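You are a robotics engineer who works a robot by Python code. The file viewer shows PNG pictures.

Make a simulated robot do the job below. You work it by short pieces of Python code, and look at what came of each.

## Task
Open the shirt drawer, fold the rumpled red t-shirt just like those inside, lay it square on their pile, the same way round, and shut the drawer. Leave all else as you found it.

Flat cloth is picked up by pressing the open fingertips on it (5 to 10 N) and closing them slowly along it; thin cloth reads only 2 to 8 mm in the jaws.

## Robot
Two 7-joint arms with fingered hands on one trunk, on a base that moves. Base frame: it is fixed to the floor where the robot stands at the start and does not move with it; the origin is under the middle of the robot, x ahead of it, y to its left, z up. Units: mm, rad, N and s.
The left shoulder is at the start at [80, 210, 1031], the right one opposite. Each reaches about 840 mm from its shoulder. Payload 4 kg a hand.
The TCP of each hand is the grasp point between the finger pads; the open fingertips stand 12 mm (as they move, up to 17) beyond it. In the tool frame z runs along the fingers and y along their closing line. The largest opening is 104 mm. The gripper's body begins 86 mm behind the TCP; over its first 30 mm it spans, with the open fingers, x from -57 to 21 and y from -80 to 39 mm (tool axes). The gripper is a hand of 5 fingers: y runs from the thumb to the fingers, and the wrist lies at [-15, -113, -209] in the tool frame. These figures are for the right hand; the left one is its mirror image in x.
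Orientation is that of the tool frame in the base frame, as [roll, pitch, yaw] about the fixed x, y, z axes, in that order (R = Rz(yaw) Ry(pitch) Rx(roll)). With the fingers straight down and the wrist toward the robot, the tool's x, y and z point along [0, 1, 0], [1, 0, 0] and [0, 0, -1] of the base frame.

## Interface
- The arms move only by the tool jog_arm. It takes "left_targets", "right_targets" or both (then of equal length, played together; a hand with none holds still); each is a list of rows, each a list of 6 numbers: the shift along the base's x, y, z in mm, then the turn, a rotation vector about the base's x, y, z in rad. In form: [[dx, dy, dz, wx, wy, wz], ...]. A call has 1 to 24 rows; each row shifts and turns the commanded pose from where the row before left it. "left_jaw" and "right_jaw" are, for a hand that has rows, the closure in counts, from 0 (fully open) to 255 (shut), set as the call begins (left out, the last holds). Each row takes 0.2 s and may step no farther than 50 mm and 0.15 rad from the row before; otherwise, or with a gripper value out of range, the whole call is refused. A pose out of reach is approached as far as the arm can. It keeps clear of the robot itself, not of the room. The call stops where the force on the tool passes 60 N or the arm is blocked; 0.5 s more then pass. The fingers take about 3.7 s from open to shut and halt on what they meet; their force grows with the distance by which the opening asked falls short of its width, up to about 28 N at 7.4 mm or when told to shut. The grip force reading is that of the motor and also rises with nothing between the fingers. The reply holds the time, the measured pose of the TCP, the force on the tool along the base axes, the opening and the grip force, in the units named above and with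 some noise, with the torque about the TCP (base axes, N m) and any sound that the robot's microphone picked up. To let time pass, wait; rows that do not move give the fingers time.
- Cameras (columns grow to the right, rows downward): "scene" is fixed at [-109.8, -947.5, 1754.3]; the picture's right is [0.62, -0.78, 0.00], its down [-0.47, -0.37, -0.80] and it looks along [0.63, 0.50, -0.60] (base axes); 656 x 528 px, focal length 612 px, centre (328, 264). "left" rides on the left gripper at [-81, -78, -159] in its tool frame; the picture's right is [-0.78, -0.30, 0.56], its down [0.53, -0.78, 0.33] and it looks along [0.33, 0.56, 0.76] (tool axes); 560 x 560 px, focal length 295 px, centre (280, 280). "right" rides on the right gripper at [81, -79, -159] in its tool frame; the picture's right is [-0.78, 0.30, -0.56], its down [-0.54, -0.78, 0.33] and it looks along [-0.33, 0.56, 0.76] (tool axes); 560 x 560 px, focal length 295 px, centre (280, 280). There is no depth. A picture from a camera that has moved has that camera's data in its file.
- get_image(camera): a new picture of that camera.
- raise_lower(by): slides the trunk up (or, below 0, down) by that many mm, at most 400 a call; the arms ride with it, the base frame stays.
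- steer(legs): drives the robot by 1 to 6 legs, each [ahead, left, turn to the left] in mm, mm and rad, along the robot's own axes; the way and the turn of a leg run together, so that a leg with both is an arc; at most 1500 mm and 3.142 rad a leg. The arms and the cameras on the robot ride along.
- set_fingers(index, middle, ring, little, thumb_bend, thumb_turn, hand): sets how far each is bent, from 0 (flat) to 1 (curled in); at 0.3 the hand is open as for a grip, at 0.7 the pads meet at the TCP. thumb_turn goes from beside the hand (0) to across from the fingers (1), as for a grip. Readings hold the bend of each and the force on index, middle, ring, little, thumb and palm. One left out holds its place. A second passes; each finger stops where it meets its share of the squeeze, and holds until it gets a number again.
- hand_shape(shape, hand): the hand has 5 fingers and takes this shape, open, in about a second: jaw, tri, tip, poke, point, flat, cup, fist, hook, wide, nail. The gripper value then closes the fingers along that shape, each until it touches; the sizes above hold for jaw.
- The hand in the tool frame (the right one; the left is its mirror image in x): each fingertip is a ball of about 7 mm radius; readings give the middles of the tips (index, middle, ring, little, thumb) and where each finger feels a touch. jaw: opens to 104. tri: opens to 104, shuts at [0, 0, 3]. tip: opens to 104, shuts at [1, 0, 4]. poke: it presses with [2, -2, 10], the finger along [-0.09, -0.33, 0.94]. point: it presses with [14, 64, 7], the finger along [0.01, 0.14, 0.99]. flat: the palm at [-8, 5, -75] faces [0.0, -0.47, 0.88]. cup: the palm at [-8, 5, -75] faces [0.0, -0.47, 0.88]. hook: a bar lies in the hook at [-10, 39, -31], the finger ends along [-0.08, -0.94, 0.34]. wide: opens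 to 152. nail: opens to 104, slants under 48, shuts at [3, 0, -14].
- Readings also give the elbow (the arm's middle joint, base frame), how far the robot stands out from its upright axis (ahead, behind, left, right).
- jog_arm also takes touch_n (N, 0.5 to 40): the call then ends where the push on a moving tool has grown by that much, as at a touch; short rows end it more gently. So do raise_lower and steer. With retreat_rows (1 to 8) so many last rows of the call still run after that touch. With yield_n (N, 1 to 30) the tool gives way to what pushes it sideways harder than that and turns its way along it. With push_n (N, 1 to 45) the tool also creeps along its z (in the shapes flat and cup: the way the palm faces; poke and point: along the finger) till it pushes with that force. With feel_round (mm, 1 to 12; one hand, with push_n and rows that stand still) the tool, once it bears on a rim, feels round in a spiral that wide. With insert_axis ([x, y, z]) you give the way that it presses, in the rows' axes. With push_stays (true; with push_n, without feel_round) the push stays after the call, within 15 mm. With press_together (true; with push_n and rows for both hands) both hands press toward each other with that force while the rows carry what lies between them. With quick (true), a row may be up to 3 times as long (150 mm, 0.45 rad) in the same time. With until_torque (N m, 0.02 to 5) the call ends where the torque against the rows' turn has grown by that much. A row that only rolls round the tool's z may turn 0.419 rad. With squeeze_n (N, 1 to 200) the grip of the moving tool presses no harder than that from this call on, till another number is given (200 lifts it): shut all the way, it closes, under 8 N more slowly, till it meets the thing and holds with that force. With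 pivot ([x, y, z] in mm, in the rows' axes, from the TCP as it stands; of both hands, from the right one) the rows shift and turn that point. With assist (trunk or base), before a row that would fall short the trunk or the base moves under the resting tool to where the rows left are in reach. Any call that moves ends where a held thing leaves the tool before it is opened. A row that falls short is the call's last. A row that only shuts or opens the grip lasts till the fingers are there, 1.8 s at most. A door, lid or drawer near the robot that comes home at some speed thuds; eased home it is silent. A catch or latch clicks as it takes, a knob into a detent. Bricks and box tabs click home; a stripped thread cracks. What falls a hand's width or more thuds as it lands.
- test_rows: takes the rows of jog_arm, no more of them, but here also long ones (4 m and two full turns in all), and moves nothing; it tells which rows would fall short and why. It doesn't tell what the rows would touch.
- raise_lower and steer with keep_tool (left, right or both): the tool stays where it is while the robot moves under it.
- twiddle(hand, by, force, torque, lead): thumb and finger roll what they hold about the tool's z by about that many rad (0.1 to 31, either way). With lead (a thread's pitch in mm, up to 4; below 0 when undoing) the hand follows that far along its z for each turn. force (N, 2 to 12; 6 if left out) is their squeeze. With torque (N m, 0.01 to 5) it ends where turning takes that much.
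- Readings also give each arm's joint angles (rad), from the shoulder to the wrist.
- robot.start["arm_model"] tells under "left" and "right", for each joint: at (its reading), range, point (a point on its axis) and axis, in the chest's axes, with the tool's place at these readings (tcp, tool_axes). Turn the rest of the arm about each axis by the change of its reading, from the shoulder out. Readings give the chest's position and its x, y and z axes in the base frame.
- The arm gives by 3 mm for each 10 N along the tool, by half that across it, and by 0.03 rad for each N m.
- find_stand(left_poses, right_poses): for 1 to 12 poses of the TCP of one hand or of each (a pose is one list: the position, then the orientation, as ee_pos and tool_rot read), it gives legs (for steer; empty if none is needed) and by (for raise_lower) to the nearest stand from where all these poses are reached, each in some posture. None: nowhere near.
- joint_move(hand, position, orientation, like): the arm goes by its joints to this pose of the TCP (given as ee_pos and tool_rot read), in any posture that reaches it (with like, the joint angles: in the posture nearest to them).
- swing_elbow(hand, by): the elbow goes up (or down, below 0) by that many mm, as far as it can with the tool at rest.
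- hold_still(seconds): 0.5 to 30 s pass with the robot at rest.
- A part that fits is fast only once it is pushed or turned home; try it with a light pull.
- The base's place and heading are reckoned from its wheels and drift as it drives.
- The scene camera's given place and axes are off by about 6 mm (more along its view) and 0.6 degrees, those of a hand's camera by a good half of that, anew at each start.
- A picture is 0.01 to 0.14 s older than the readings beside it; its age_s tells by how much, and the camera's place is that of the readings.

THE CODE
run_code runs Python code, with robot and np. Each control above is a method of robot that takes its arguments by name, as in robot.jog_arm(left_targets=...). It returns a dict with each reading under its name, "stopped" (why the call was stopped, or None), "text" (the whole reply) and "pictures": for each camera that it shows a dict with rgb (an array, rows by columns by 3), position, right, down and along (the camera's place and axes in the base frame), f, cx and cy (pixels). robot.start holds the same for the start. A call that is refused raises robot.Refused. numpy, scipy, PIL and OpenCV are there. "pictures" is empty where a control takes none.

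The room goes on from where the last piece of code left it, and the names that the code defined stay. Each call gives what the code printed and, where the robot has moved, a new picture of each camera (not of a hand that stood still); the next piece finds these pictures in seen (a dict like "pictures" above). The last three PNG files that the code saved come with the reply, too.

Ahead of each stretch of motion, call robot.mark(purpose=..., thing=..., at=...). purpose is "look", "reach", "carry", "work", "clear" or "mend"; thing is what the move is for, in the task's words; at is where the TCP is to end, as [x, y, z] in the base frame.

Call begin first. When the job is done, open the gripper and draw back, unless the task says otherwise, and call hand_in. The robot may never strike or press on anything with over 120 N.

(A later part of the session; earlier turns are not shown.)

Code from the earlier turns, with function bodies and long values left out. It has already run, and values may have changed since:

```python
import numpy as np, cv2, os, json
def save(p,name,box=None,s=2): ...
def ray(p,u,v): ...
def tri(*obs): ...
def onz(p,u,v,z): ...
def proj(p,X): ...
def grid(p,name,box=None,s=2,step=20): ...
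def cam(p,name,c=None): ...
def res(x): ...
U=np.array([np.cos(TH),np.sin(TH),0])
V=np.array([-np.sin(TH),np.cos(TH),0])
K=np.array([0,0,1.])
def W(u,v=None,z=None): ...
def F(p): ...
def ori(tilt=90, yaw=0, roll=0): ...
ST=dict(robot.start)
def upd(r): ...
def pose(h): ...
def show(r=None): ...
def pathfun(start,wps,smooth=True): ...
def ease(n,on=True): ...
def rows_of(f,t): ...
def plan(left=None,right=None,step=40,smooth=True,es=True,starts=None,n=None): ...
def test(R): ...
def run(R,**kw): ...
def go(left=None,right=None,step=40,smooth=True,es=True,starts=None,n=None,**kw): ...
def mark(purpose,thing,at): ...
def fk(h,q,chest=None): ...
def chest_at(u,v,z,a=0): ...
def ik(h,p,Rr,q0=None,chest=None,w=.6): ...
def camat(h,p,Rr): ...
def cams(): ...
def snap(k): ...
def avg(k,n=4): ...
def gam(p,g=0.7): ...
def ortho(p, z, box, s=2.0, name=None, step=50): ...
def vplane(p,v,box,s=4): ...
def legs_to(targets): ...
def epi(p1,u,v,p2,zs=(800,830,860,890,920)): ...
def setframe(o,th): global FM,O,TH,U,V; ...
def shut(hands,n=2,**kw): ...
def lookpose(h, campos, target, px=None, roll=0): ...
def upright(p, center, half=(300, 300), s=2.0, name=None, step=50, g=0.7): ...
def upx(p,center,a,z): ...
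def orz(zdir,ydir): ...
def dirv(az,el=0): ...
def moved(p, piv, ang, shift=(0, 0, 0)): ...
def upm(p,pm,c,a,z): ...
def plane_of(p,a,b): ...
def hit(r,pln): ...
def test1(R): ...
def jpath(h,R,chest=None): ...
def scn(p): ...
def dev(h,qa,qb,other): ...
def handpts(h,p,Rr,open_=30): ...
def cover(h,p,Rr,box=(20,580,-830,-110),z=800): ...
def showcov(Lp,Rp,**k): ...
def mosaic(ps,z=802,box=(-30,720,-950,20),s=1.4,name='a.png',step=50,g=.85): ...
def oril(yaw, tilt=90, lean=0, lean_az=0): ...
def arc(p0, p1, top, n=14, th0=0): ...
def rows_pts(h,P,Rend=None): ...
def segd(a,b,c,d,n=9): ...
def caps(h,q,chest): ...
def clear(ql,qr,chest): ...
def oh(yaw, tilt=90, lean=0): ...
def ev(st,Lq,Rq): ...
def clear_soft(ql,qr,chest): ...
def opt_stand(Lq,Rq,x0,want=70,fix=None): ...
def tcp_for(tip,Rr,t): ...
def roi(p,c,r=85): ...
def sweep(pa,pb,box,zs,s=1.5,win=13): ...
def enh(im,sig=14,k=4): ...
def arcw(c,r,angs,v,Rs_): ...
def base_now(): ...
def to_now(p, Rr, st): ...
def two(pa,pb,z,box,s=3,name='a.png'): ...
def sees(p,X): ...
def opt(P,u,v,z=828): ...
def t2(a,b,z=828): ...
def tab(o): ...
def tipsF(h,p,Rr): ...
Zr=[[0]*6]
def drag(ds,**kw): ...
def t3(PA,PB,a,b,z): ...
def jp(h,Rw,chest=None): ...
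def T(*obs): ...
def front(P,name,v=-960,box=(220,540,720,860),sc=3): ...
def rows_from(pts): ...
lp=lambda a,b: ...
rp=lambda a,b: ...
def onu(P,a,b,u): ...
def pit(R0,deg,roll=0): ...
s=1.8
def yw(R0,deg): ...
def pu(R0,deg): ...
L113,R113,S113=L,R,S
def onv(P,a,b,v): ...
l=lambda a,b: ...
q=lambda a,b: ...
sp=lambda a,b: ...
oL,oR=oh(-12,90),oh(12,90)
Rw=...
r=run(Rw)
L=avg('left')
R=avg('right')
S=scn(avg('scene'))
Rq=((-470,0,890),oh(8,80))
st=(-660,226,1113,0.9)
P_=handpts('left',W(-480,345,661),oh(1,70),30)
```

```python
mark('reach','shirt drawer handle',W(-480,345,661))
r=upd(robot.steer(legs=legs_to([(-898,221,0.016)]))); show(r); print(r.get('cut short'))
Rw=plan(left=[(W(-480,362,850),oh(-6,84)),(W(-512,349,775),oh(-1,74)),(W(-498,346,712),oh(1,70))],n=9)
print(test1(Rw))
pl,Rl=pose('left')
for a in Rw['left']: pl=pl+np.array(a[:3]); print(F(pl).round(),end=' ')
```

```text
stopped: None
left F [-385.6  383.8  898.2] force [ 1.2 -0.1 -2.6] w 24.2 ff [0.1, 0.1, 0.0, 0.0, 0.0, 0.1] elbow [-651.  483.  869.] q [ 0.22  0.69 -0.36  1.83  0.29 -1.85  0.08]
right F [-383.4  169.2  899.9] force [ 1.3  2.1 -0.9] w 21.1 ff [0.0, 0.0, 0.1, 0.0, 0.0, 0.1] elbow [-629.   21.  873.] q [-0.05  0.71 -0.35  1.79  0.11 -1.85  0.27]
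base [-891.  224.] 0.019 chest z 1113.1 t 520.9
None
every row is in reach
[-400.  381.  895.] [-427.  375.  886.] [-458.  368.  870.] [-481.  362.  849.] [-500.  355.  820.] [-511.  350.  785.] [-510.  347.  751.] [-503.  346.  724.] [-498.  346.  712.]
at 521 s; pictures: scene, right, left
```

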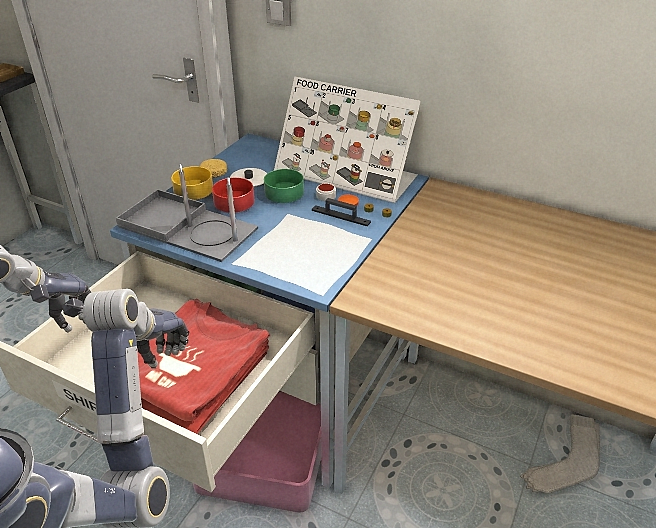

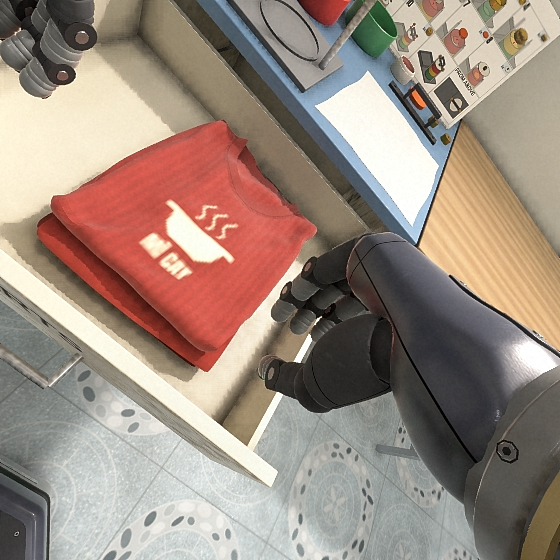

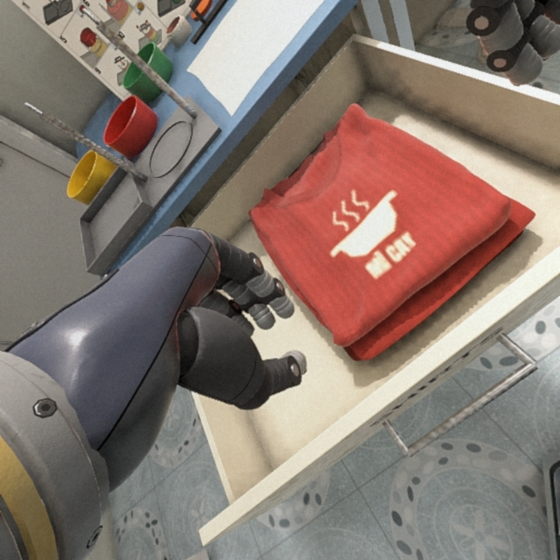

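```python
La,Ra=avg('left'),avg('right'); L123,R123=La,Ra
print('bar R end',T((La,536,369),(Ra,47,385)),'L end',F(onz(La,410,452,663)).round(1),'R end',F(onz(La,536,369,663)).round(1),F(onz(Ra,47,385,663)).round(1))
r=run(Rw,left_jaw=178); show(r)
L=avg('left'); L124=L
save(gam(L,0.85),'l.png',s=1.8)
print(tipsF('left',*pose('left')))
```

```text
bar R end [-480.7  263.7  658.8] L end [-480.   419.8  663. ] R end [-483.4  264.5  663. ] [-477.8  263.2  663. ]
stopped: None
left F [-498.2  345.4  711.1] force [-1.2 -0.7 -1.1] w 32.8 ff [0.0, 0.0, 0.0, 0.1, 0.1, 0.0] elbow [-975.  403.  857.] q [ 0.24 -0.49 -0.47  1.99 -0.49 -0.58  0.33]
right F [-382.4  169.   899.2] force [ 1.3  1.8 -0.3] w 21.1 ff [0.0, 0.0, 0.0, 0.0, 0.0, 0.0] elbow [-629.   21.  873.] q [-0.05  0.71 -0.35  1.78  0.11 -1.85  0.27]
base [-891.  224.] 0.019 chest z 1113.0 t 523.2
[[-475.2  340.4  716.3]
 [-475.6  356.5  715.4]
 [-477.1  373.3  718.8]
 [-479.5  388.4  730.4]
 [-519.6  345.5  699.7]]
at 523 s; pictures: scene, left, l.png
```

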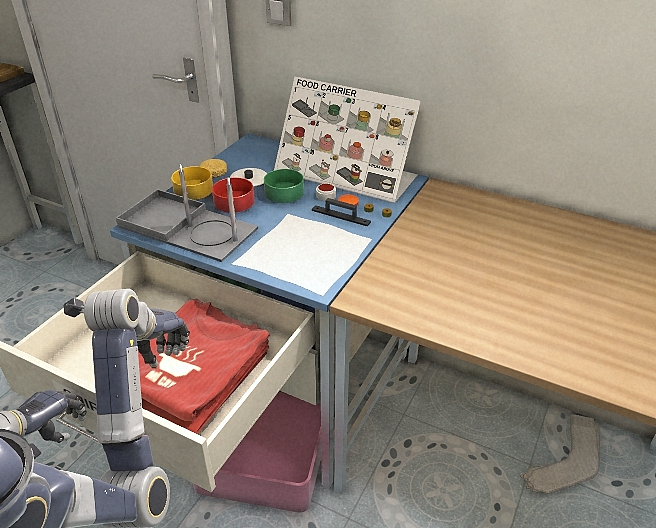

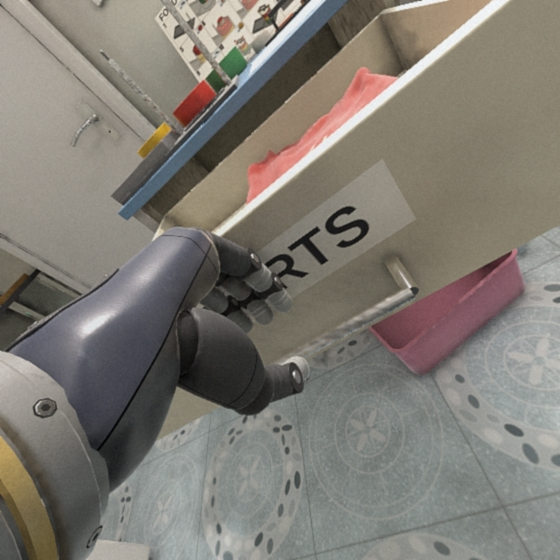

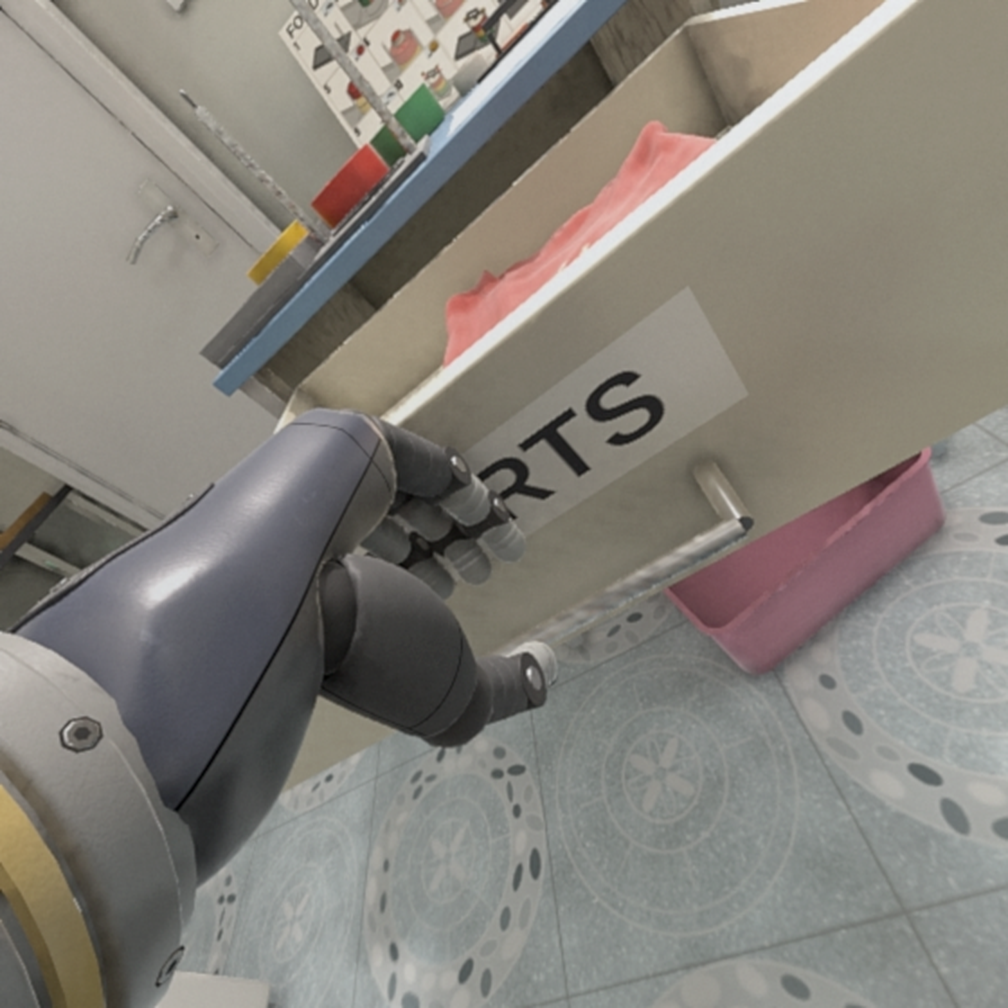

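```python
print(T((L124,738/s,526/s),(L123,535,369)),T((L124,738/s,526/s),(R123,47,385)),'foot',T((L124,705/s,470/s),(L123,501,335)))
r=go(left=[(W(-479,342,658),oh(1,70))],n=4); show(r)
r=upd(robot.jog_arm(left_targets=Zr*6,left_jaw=255,squeeze_n=12)); show(r); print(r['left_finger_force'])
save(gam(avg('left'),0.85),'l.png',box=(150,200,480,460),s=2.8)
```

```text
[-482.8  265.2  667.3] [-477.8  264.1  661.5] foot [-442.2  262.8  663.3]
stopped: None
left F [-480.7  342.5  660. ] force [-9.6  0.2  3.7] w 31.6 ff [0.0, 9.3, 0.0, 0.0, 0.0, 0.1] elbow [-958.  393.  849.] q [ 0.33 -0.44 -0.51  1.78 -0.6  -0.41  0.45]
right F [-383.4  168.9  899.5] force [0.9 1.6 0.2] w 21.1 ff [0.1, 0.0, 0.0, 0.1, 0.1, 0.0] elbow [-629.   21.  873.] q [-0.05  0.71 -0.35  1.78  0.11 -1.85  0.27]
base [-891.  223.] 0.019 chest z 1113.1 t 524.5
stopped: None
left F [-478.2  342.4  657.2] force [3.3 0.9 1. ] w 1.6 ff [6.4, 1.9, 1.1, 3.9, 9.1, 0.0] elbow [-955.  396.  847.] q [ 0.32 -0.43 -0.51  1.77 -0.58 -0.44  0.44]
right F [-382.5  168.9  899.3] force [ 1.   1.2 -0.3] w 21.1 ff [0.0, 0.0, 0.0, 0.0, 0.0, 0.0] elbow [-629.   21.  873.] q [-0.05  0.71 -0.35  1.79  0.11 -1.85  0.27]
base [-891.  224.] 0.019 chest z 1113.0 t 527.2
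12.1
at 527 s; pictures: scene, left, l.png
```

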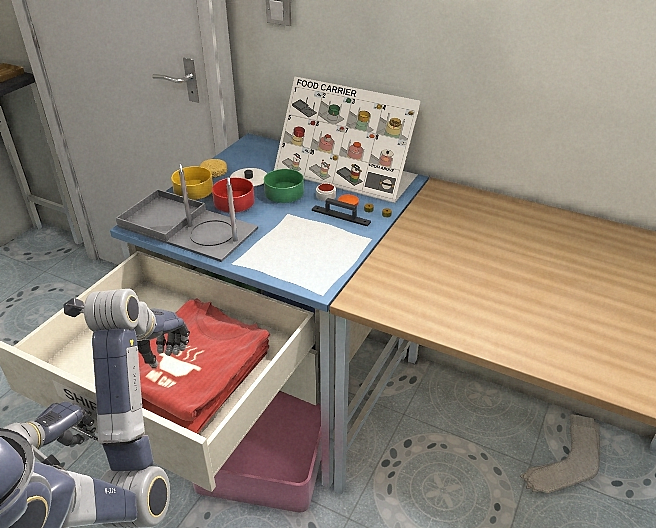

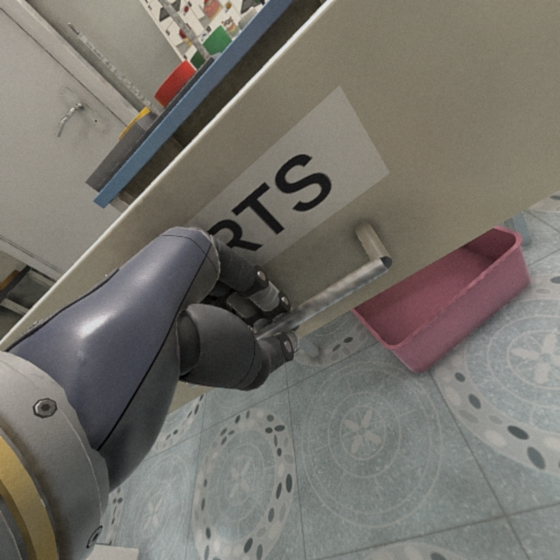

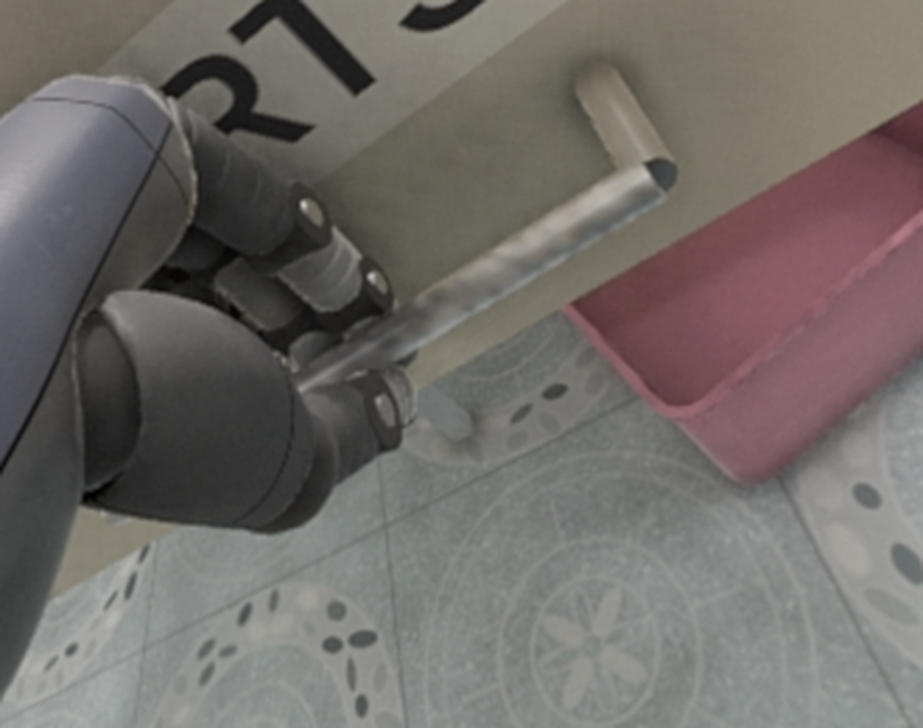

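```python
mark('work','shut the shirt drawer',W(-20,350,657))
r=upd(robot.steer(legs=[[240,0,0]])); show(r); print(r.get('cut short'))
S=avg('scene'); save(S,'s.png',box=(0,180,380,500),s=2.6)
Rw=plan(left=[(F(pose('left')[0])@np.array([U,V,K])+W(0,0,0)+190*U+3.5*V,oh(1,60))],n=12)
print(test1(Rw))
```

```text
stopped: None
left F [-245.7  342.8  654.5] force [-3.  -2.6 -1.8] w 0.8 ff [0.0, 0.1, 0.1, 0.1, 11.7, 0.0] elbow [-720.  399.  848.] q [ 0.33 -0.44 -0.51  1.77 -0.59 -0.43  0.44]
right F [-147.7  170.6  899.9] force [ 1.3  1.8 -0.6] w 21.1 ff [0.0, 0.0, 0.1, 0.1, 0.0, 0.0] elbow [-394.   24.  873.] q [-0.05  0.71 -0.35  1.78  0.11 -1.85  0.27]
base [-655.  229.] 0.019 chest z 1113.0 t 536.2
None
every row is in reach
at 536 s; pictures: scene, right, left, s.png
```

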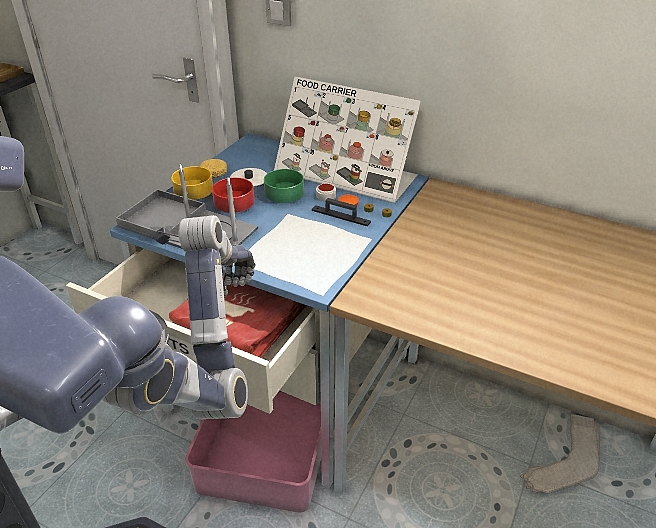

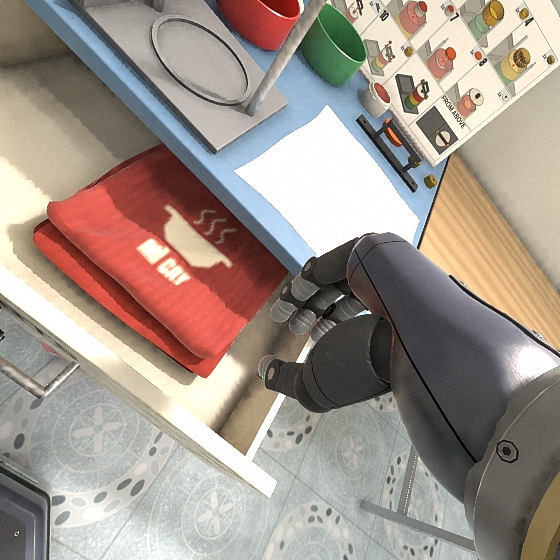

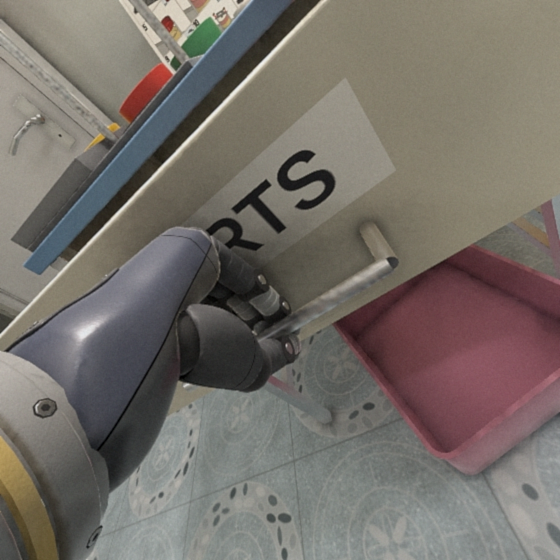

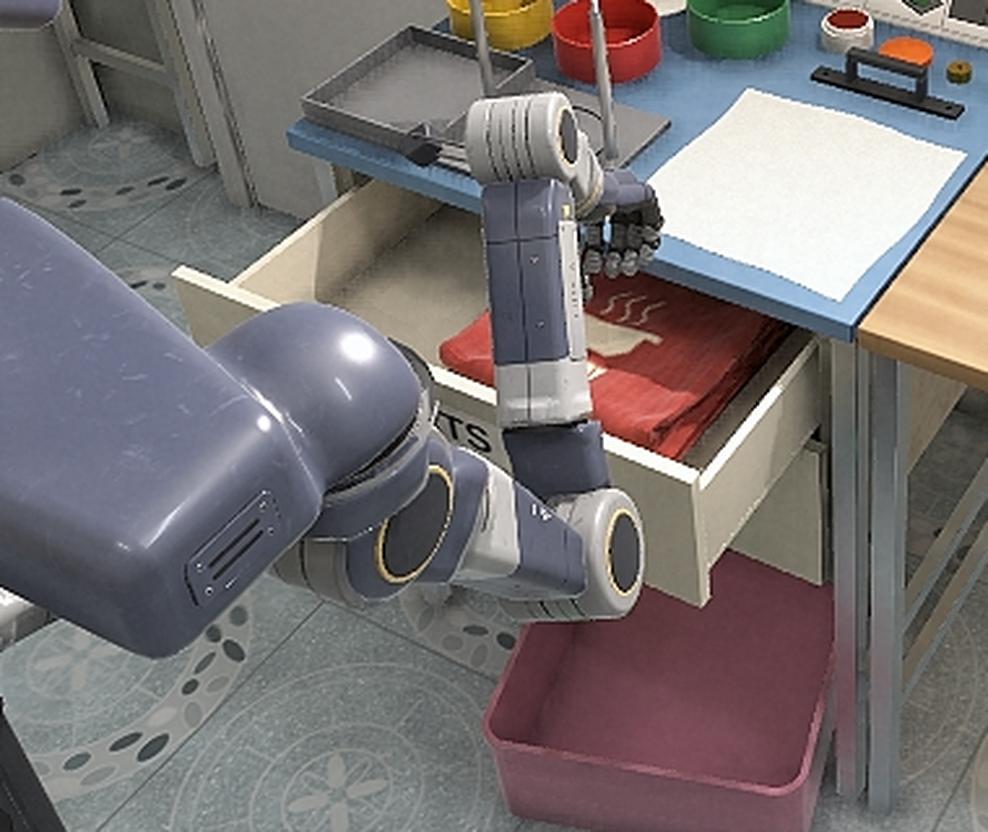

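```python
r=run(Rw); show(r)
R=avg('right'); R125=R
rows=[list(np.round(5*U+0.09*V,2))+[0,0,0]]*12
r=upd(robot.jog_arm(left_targets=rows,touch_n=12)); show(r)
print([(k,v) for k,v in r.items() if k not in ('pictures','text') and not k.startswith(('left_','right_'))])
S=avg('scene'); save(S,'s.png',box=(60,180,400,500),s=2.8); save(gam(avg('left'),0.8),'l.png',s=1.7); save(gam(R,0.85),'r.png',s=1.7)
```

```text
stopped: None
left F [-58.4 344.2 652.4] force [-6.4 -1.8 -2.7] w 2.7 ff [0.0, 3.7, 0.0, 0.1, 3.9, 0.0] elbow [-539.  465.  817.] q [ 0.29  0.22 -0.72  1.21 -0.84 -0.42  1.1 ]
right F [-147.3  170.7  899.5] force [ 0.2  2.3 -0.3] w 21.1 ff [0.0, 0.1, 0.0, 0.1, 0.1, 0.0] elbow [-394.   24.  873.] q [-0.05  0.71 -0.35  1.79  0.11 -1.85  0.27]
base [-655.  229.] 0.019 chest z 1113.0 t 539.1
stopped: stopped in row 3 (left hand): the held thing left the tool; the commanded pose is now the measured one
left F [-47.4 343.7 649.5] force [-6.3  0.8 -0.2] w 0.8 ff [0.0, 0.0, 0.0, 0.1, 4.2, 0.1] elbow [-527.  467.  819.] q [ 0.26  0.26 -0.71  1.16 -0.86 -0.42  1.15]
right F [-146.9  171.   899.4] force [ 0.2  2.6 -0.4] w 21.1 ff [0.1, 0.0, 0.1, 0.1, 0.1, 0.1] elbow [-394.   24.  873.] q [-0.05  0.71 -0.35  1.79  0.11 -1.85  0.27]
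base [-655.  229.] 0.019 chest z 1113.0 t 540.5
[('stopped', 'stopped in row 3 (left hand): the held thing left the tool; the commanded pose is now the measured one'), ('clock', 540.5), ("left joints allow a turn about the tool's z of", [5.76, -2.443]), ('trunk travel left (down, up)', [-488.0, 352.0]), ('robot x, y, heading', [93.9, -143.5, 0.165]), ('stands out', [640.0, 270.0, 300.0, 280.0]), ('chest position', [92.9, -146.1, 1113.0]), ('chest axes', [[0.9863, 0.1649, -0.0023], [-0.1649, 0.9863, -0.0002], [0.0023, 0.0006, 1.0]]), ('stopped in row 3 (left hand)', 'the held thing left the tool; the commanded pose is now the measured one')]
at 540 s; pictures: scene, left, s.png, l.png, r.png
```

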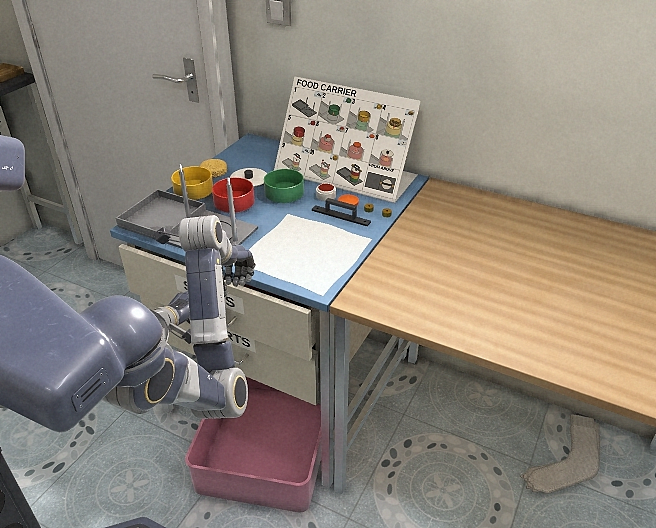

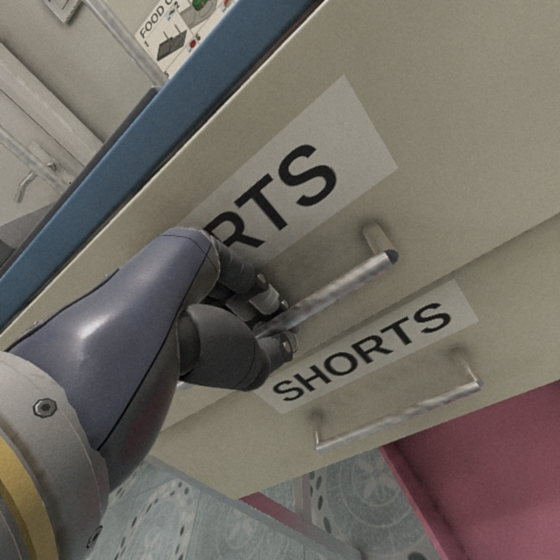

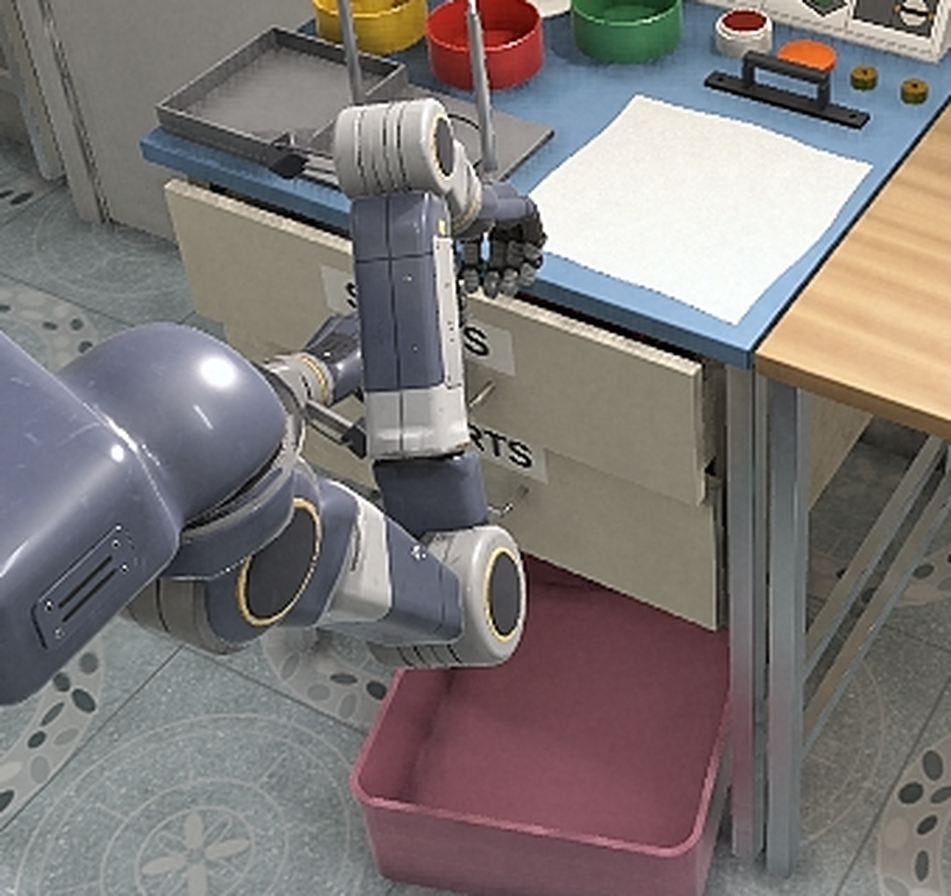

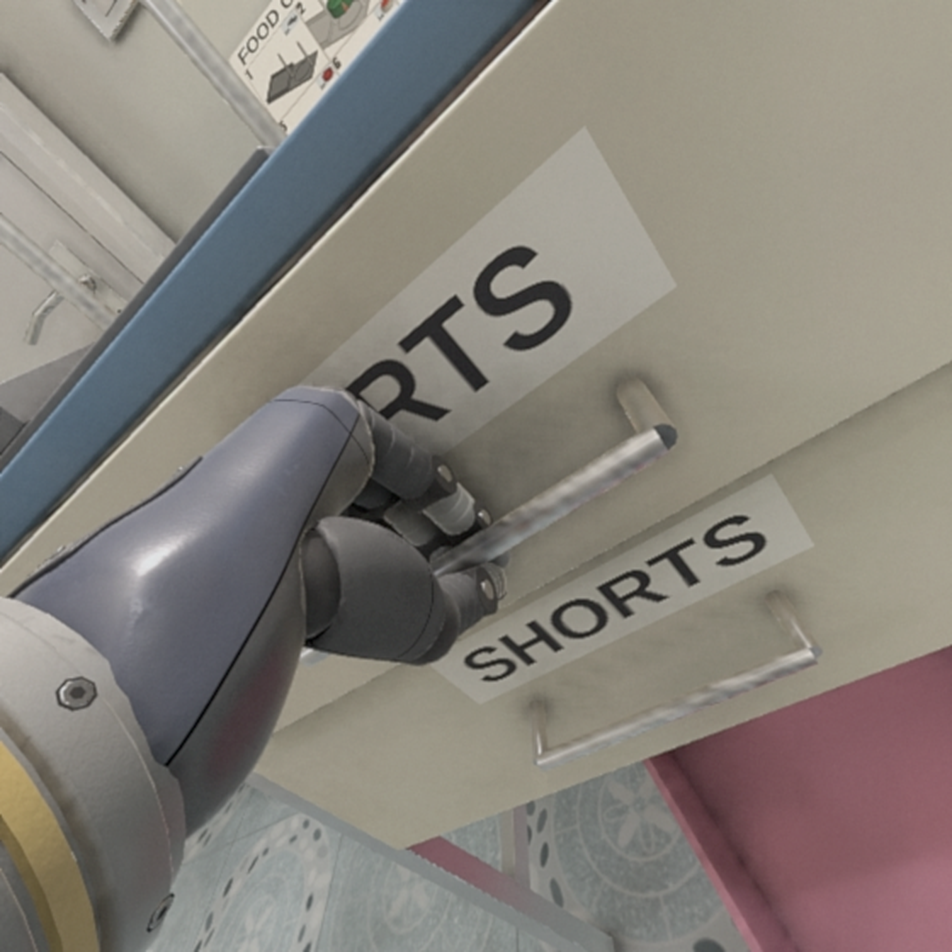

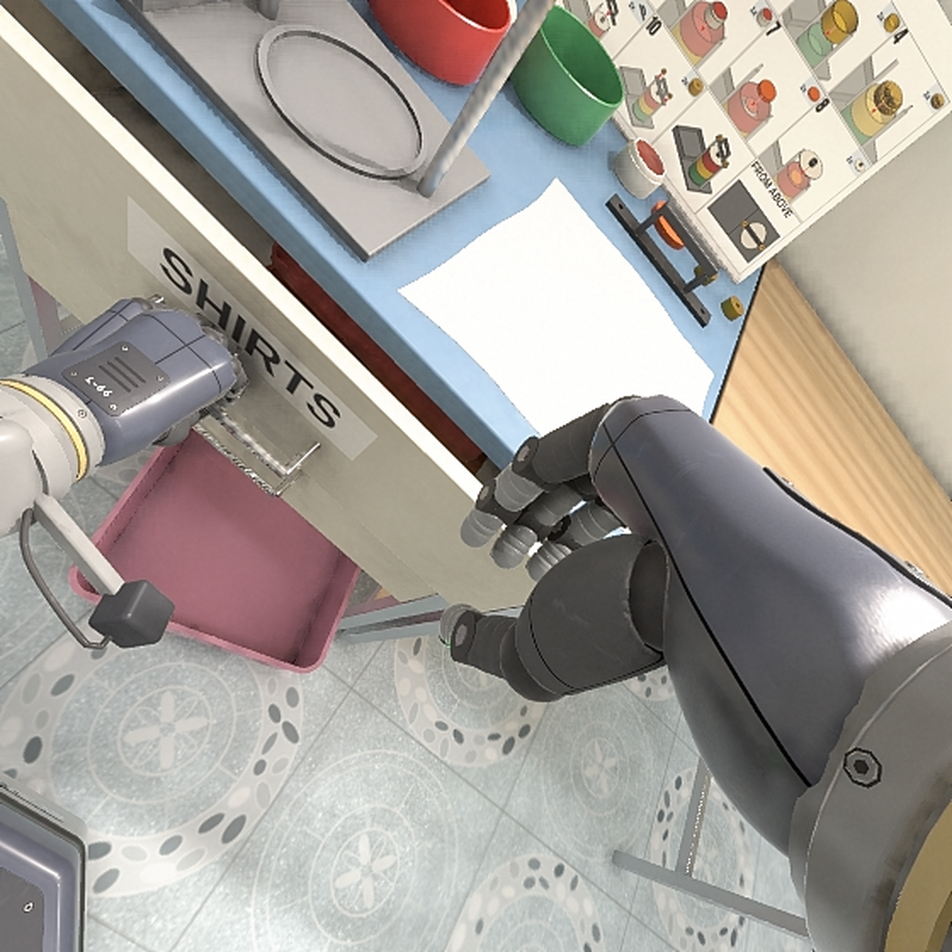

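```python
print(F(pose('left')[0]), F(pose('right')[0]))
for c in ('scene','left','right'):
    p=robot.get_image(camera=c)['pictures'][c]
    from PIL import Image
    Image.fromarray(p['rgb']).save(f'/tmp/now_{c}.png')
```

```text
[-47.42524167 343.68069915 649.5       ] [-146.90318626  171.01594148  899.4       ]
at 540 s; pictures: now_scene.png, now_left.png, now_right.png
```

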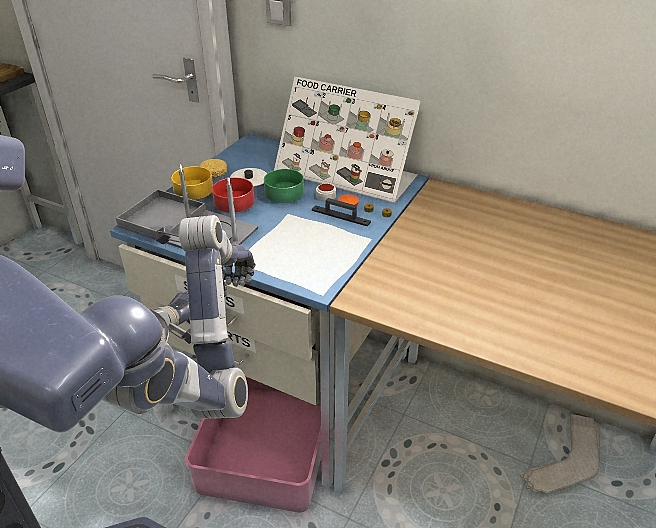

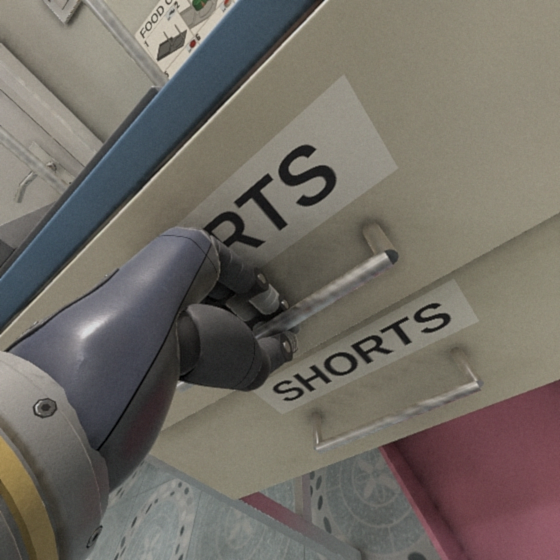

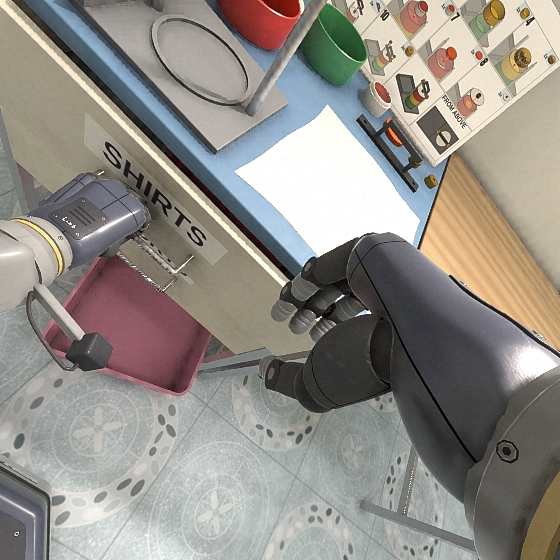

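```python
mark('work','the shirt drawer',W(-12,344,650))
r=robot.jog_arm(left_targets=[list(np.round(5*U+0.09*V,2))+[0,0,0]]*10, touch_n=12)
upd(r); show(r)
print(r['stopped']); print(r['text'][:900])
```

```text
stopped: stopped in row 10 (left hand): the force on the tool changed by as much as was asked; the commanded pose now lies on the row's line, as far along as the tool got
left F [-12.9 343.4 646.4] force [-2.8 -0.1 -1.1] w 0.4 ff [0.0, 1.3, 0.0, 0.0, 3.4, 0.1] elbow [-490.  469.  829.] q [ 0.18  0.38 -0.67  1.01 -0.89 -0.4   1.26]
right F [-146.8  170.9  899.5] force [ 0.6  1.9 -0.8] w 21.1 ff [0.0, 0.0, 0.0, 0.0, 0.0, 0.0] elbow [-394.   24.  873.] q [-0.05  0.71 -0.35  1.79  0.11 -1.85  0.27]
base [-655.  229.] 0.019 chest z 1113.0 t 543.0
stopped in row 10 (left hand): the force on the tool changed by as much as was asked; the commanded pose now lies on the row's line, as far along as the tool got
clock: 543.0
left_ee_pos: [712.7, 63.1, 646.4]
left_tool_rot: [2.62, 0.005, 1.73]
left_contact_force: [-2.8, -0.5, -1.1]
left_moment: [0.05, -0.21, 0.05]
left_gripper_width: 0.4
left_finger_force: 11.7
left_shape: jaw
left_bend: [0.71, 0.71, 0.69, 0.68, 0.72, 1.0]
left_finger forces: [0.0, 1.3, 0.0, 0.0, 3.4, 0.1]
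left_fingertips: [[-6.5, 3.4, 3.4], [11.1, 3.2, 1.9], [26.6, 10.4, -0.2], [43.4, 13.2, -12.8], [0.8, -3.5, 0.0]]
left_touch: [-, [12.6, 41.5, -25.3], -, -, [-0.1, -8.3, -21.3]]
left_joint angles: [0.178, 0.382, -0.672, 1.007, -0.888, -0.398, 1.262]
left_elbow: [222.0, 118.0, 829.0]
right_ee_pos: [605.3, -127.0, 899.5]
right_tool_rot: [-3.108, 0.003, 1.927]
right_contact_force: [0.3, 2.0, -0.8]
right_moment: [-0.11, -0.08, -0.15]
right_gripper_width: 21.1
right_finger_force: 0.1
right_shape: jaw
right_bend: [0.61, 0.61, 0.62, 0.61, 0.62, 1.0]
right_finger forces: [0.0, 0.0, 0.0,
at 543 s; pictures: scene, left
```

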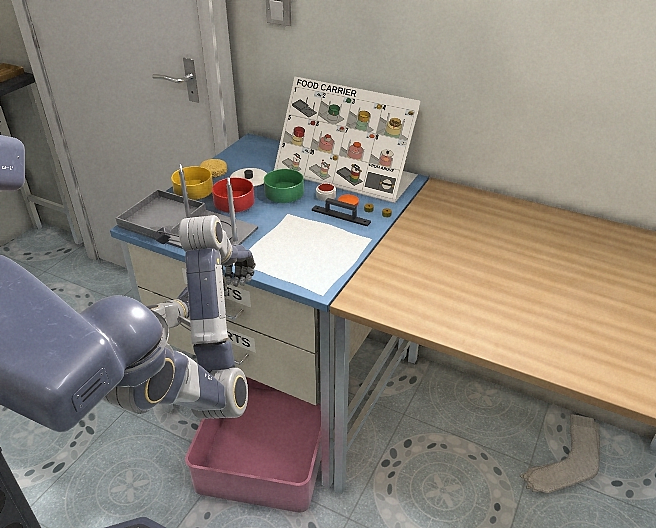

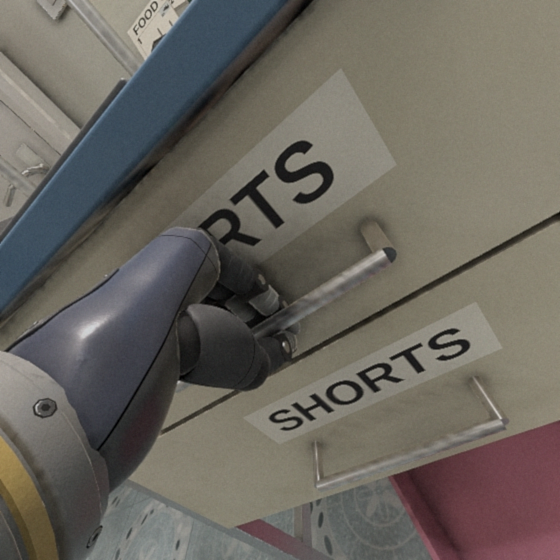

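```python
ps=avg('scene'); pl=avg('left'); pr=avg('right')
save(ps,'/tmp/a.png',(100,220,360,440),4)
save(pl,'/tmp/b.png',None,2)
save(pr,'/tmp/c.png',(0,0,400,440),2)
print(r['text'][900:])
```

```text
0.0, 0.0, 0.0]
right_fingertips: [[6.2, 17.8, 4.1], [-11.7, 17.9, 3.9], [-26.6, 18.8, -1.0], [-42.4, 21.2, -11.2], [0.3, -18.5, 2.7]]
right_joint angles: [-0.052, 0.709, -0.353, 1.787, 0.11, -1.852, 0.269]
right_elbow: [382.0, -308.0, 873.0]
left joints allow a turn about the tool's z of: [2.443, -1.92]
trunk travel left (down, up): [-488.0, 352.0]
robot x, y, heading: [94.1, -143.5, 0.165]
stands out: [680.0, 270.0, 310.0, 280.0]
chest position: [93.1, -146.1, 1113.0]
chest axes: [[0.9863, 0.1647, -0.0024], [-0.1647, 0.9863, -0.0002], [0.0023, 0.0006, 1.0]]
heard: thud
stopped in row 10 (left hand): the force on the tool changed by as much as was asked; the commanded pose now lies on the row's line, as far along as the tool got
at 543 s; pictures: a.png, b.png, c.png
```

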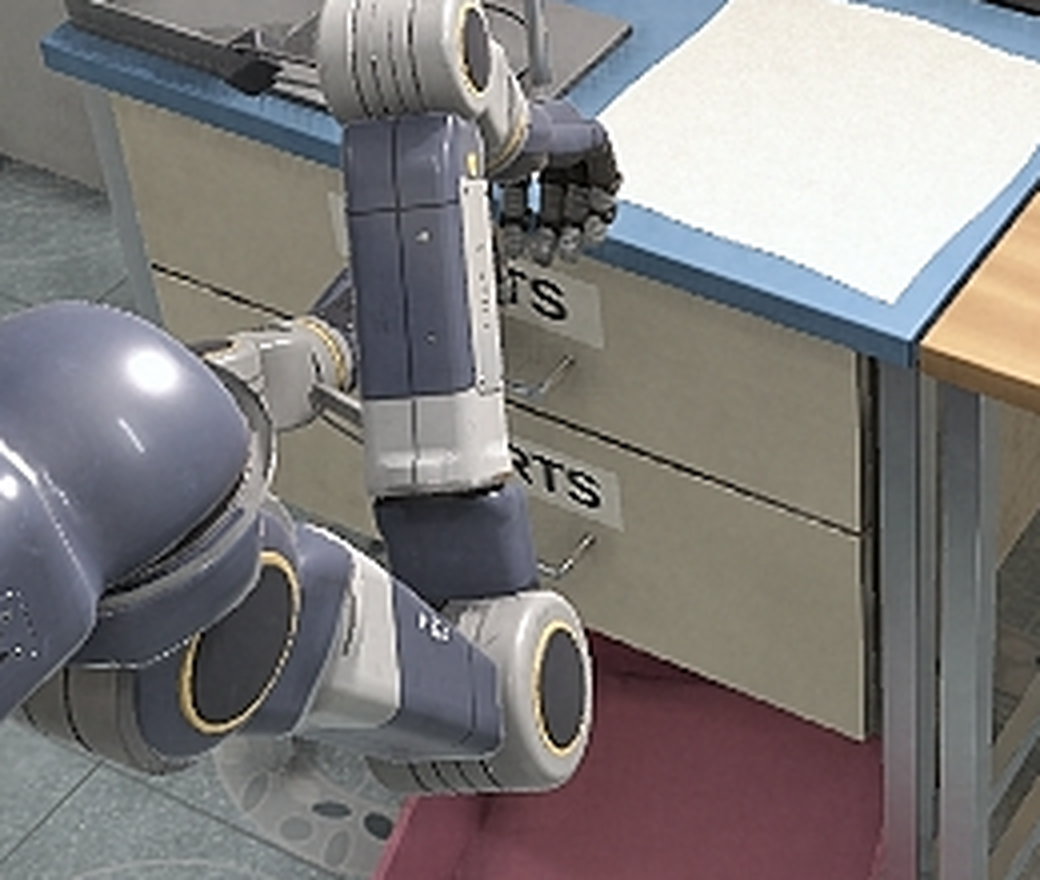

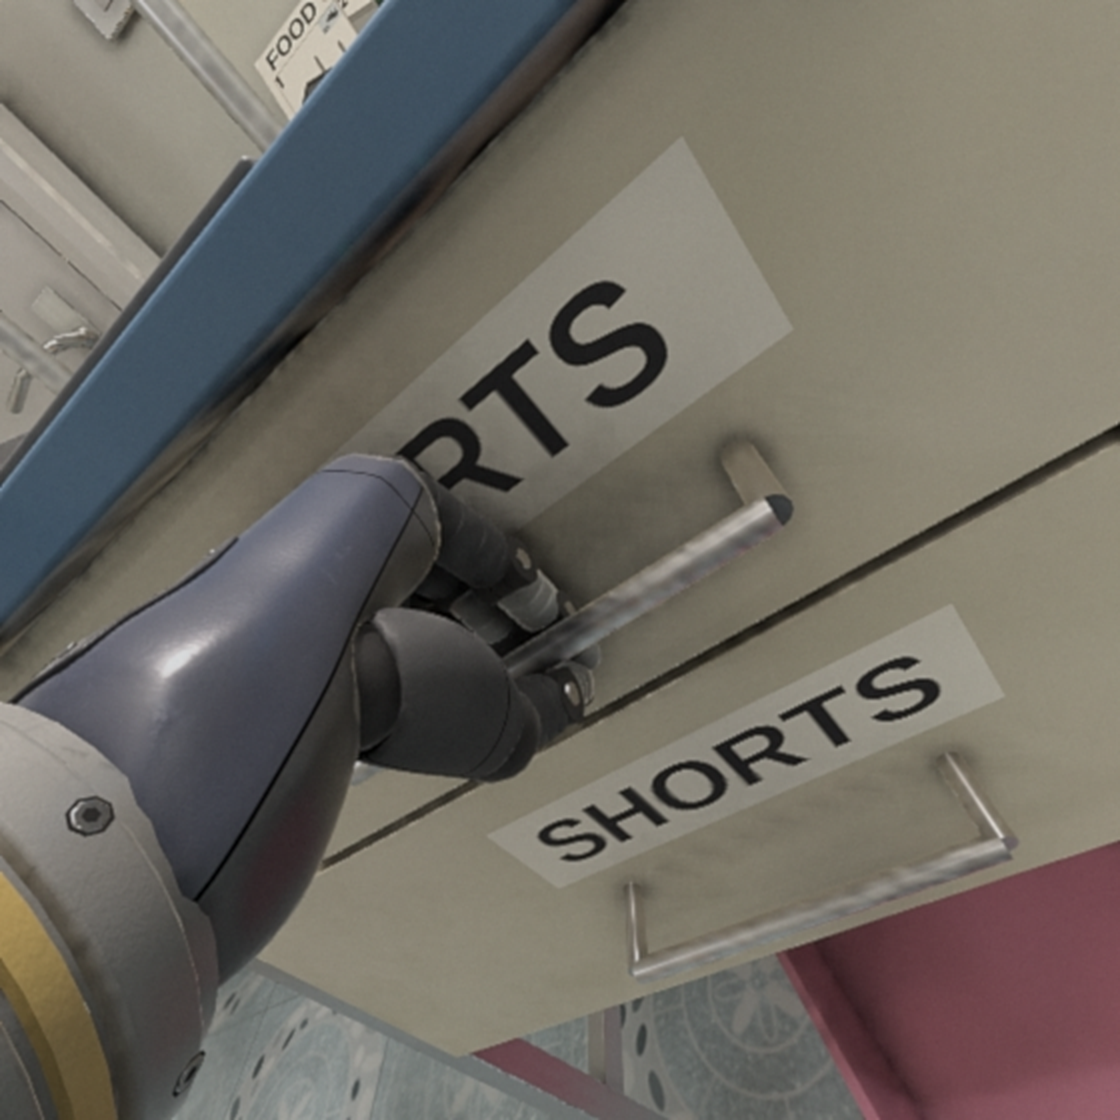

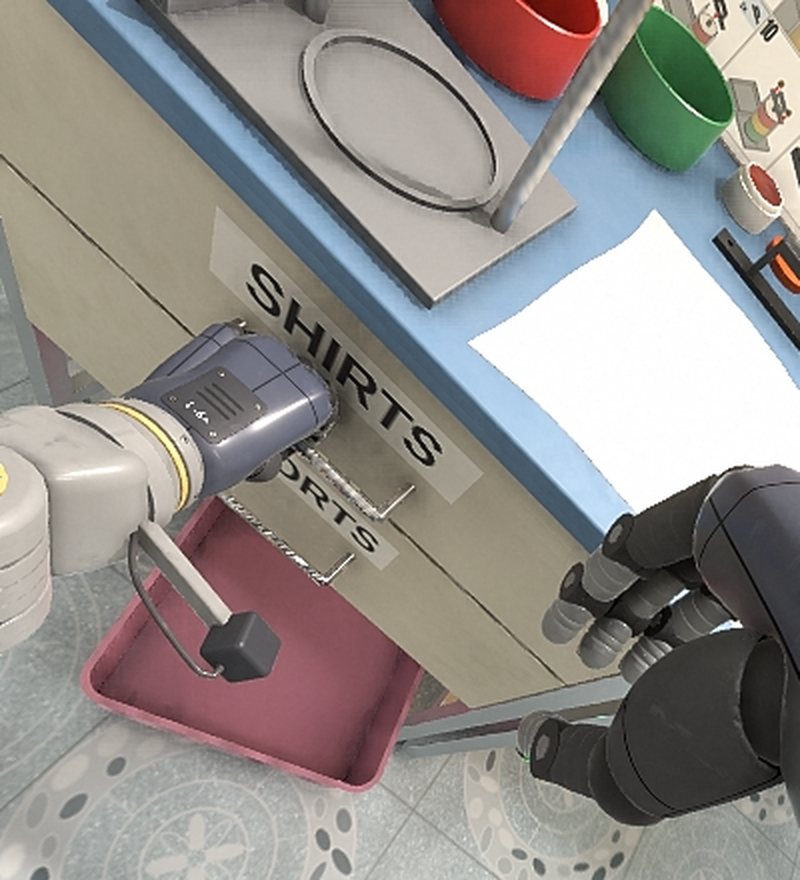

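```python
p0,R0=pose('left')
Rm=R0.as_matrix() if hasattr(R0,'as_matrix') else np.array(R0)
zt=Rm[:,2]
print('tool z in F', zt@U, zt@V, zt[2])
mark('clear','the shirt drawer',p0-42*zt)
r=robot.jog_arm(left_targets=Zr, left_jaw=196); upd(r); show(r)
print(r['left_fingertips'], r['left_touch'] if 'left_touch' in r else None)
if abs(np.linalg.norm(r['left_contact_force']))<10:
    rows=[list(np.round(-s*zt,2))+[0,0,0] for s in (5,8,10,10,9)]
    r=robot.jog_arm(left_targets=rows); upd(r); show(r)
```

```text
tool z in F 0.4982754481121211 0.002243955077382945 -0.8670158836343633
stopped: None
left F [-20.2 344.2 642. ] force [-19.6   0.2  -6.6] w 23.8 ff [0.0, 20.8, 0.0, 0.0, 0.0, 0.0] elbow [-497.  468.  827.] q [ 0.18  0.36 -0.66  1.01 -0.94 -0.4   1.3 ]
right F [-147.8  171.2  899.9] force [ 0.5  2.2 -1. ] w 21.1 ff [0.0, 0.1, 0.0, 0.0, 0.0, 0.0] elbow [-394.   24.  873.] q [-0.05  0.71 -0.35  1.78  0.11 -1.85  0.27]
base [-655.  229.] 0.019 chest z 1113.0 t 544.5
[[-5.8, 19.3, 4.5], [11.2, 17.0, 3.0], [28.0, 19.6, -0.7], [42.7, 22.3, -12.3], [-0.6, -19.8, 3.0]] [None, [11.5, 51.9, -27.4], None, None, None]
at 544 s; pictures: scene, left
```

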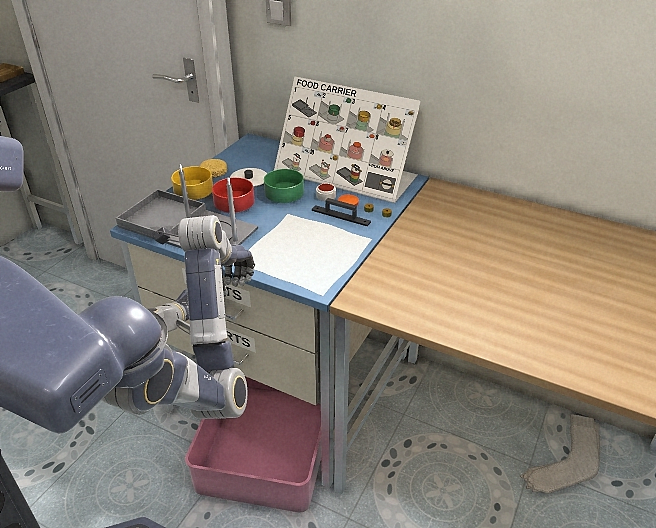

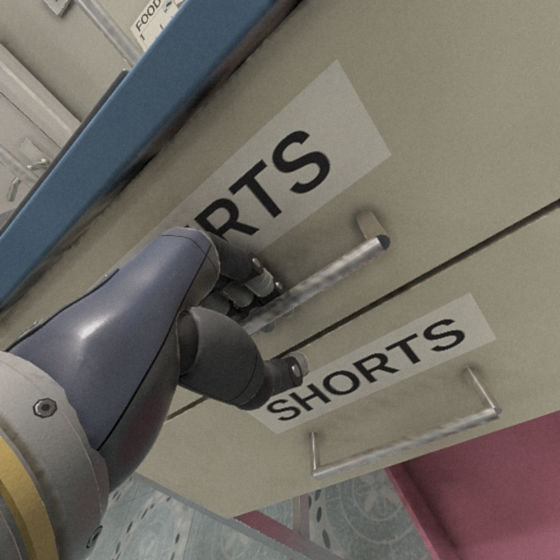

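```python
yt=Rm[:,1]
steps=[-7*zt-3*yt,-9*zt,-10*zt,-10*zt,-9*zt]
r=robot.jog_arm(left_targets=[list(np.round(s,2))+[0,0,0] for s in steps]); upd(r); show(r)
print(r['left_touch'])
```

```text
stopped: None
left F [-35.8 342.9 685.2] force [ 1.5 -1.8  0.5] w 26.1 ff [0.0, 0.0, 0.0, 0.0, 0.0, 0.0] elbow [-517.  472.  822.] q [ 0.28  0.3  -0.72  1.25 -0.66 -0.49  0.96]
right F [-146.9  170.8  899.2] force [ 0.3  2.1 -0.9] w 21.1 ff [0.0, 0.0, 0.0, 0.0, 0.0, 0.0] elbow [-394.   24.  873.] q [-0.05  0.71 -0.35  1.79  0.11 -1.85  0.27]
base [-655.  229.] 0.019 chest z 1113.0 t 546.0
Traceback (most recent call last):
  File "code238", line 4, in <module>
    print(r['left_touch'])
          ~^^^^^^^^^^^^^^
KeyError: 'left_touch'
at 546 s; pictures: scene, left
```

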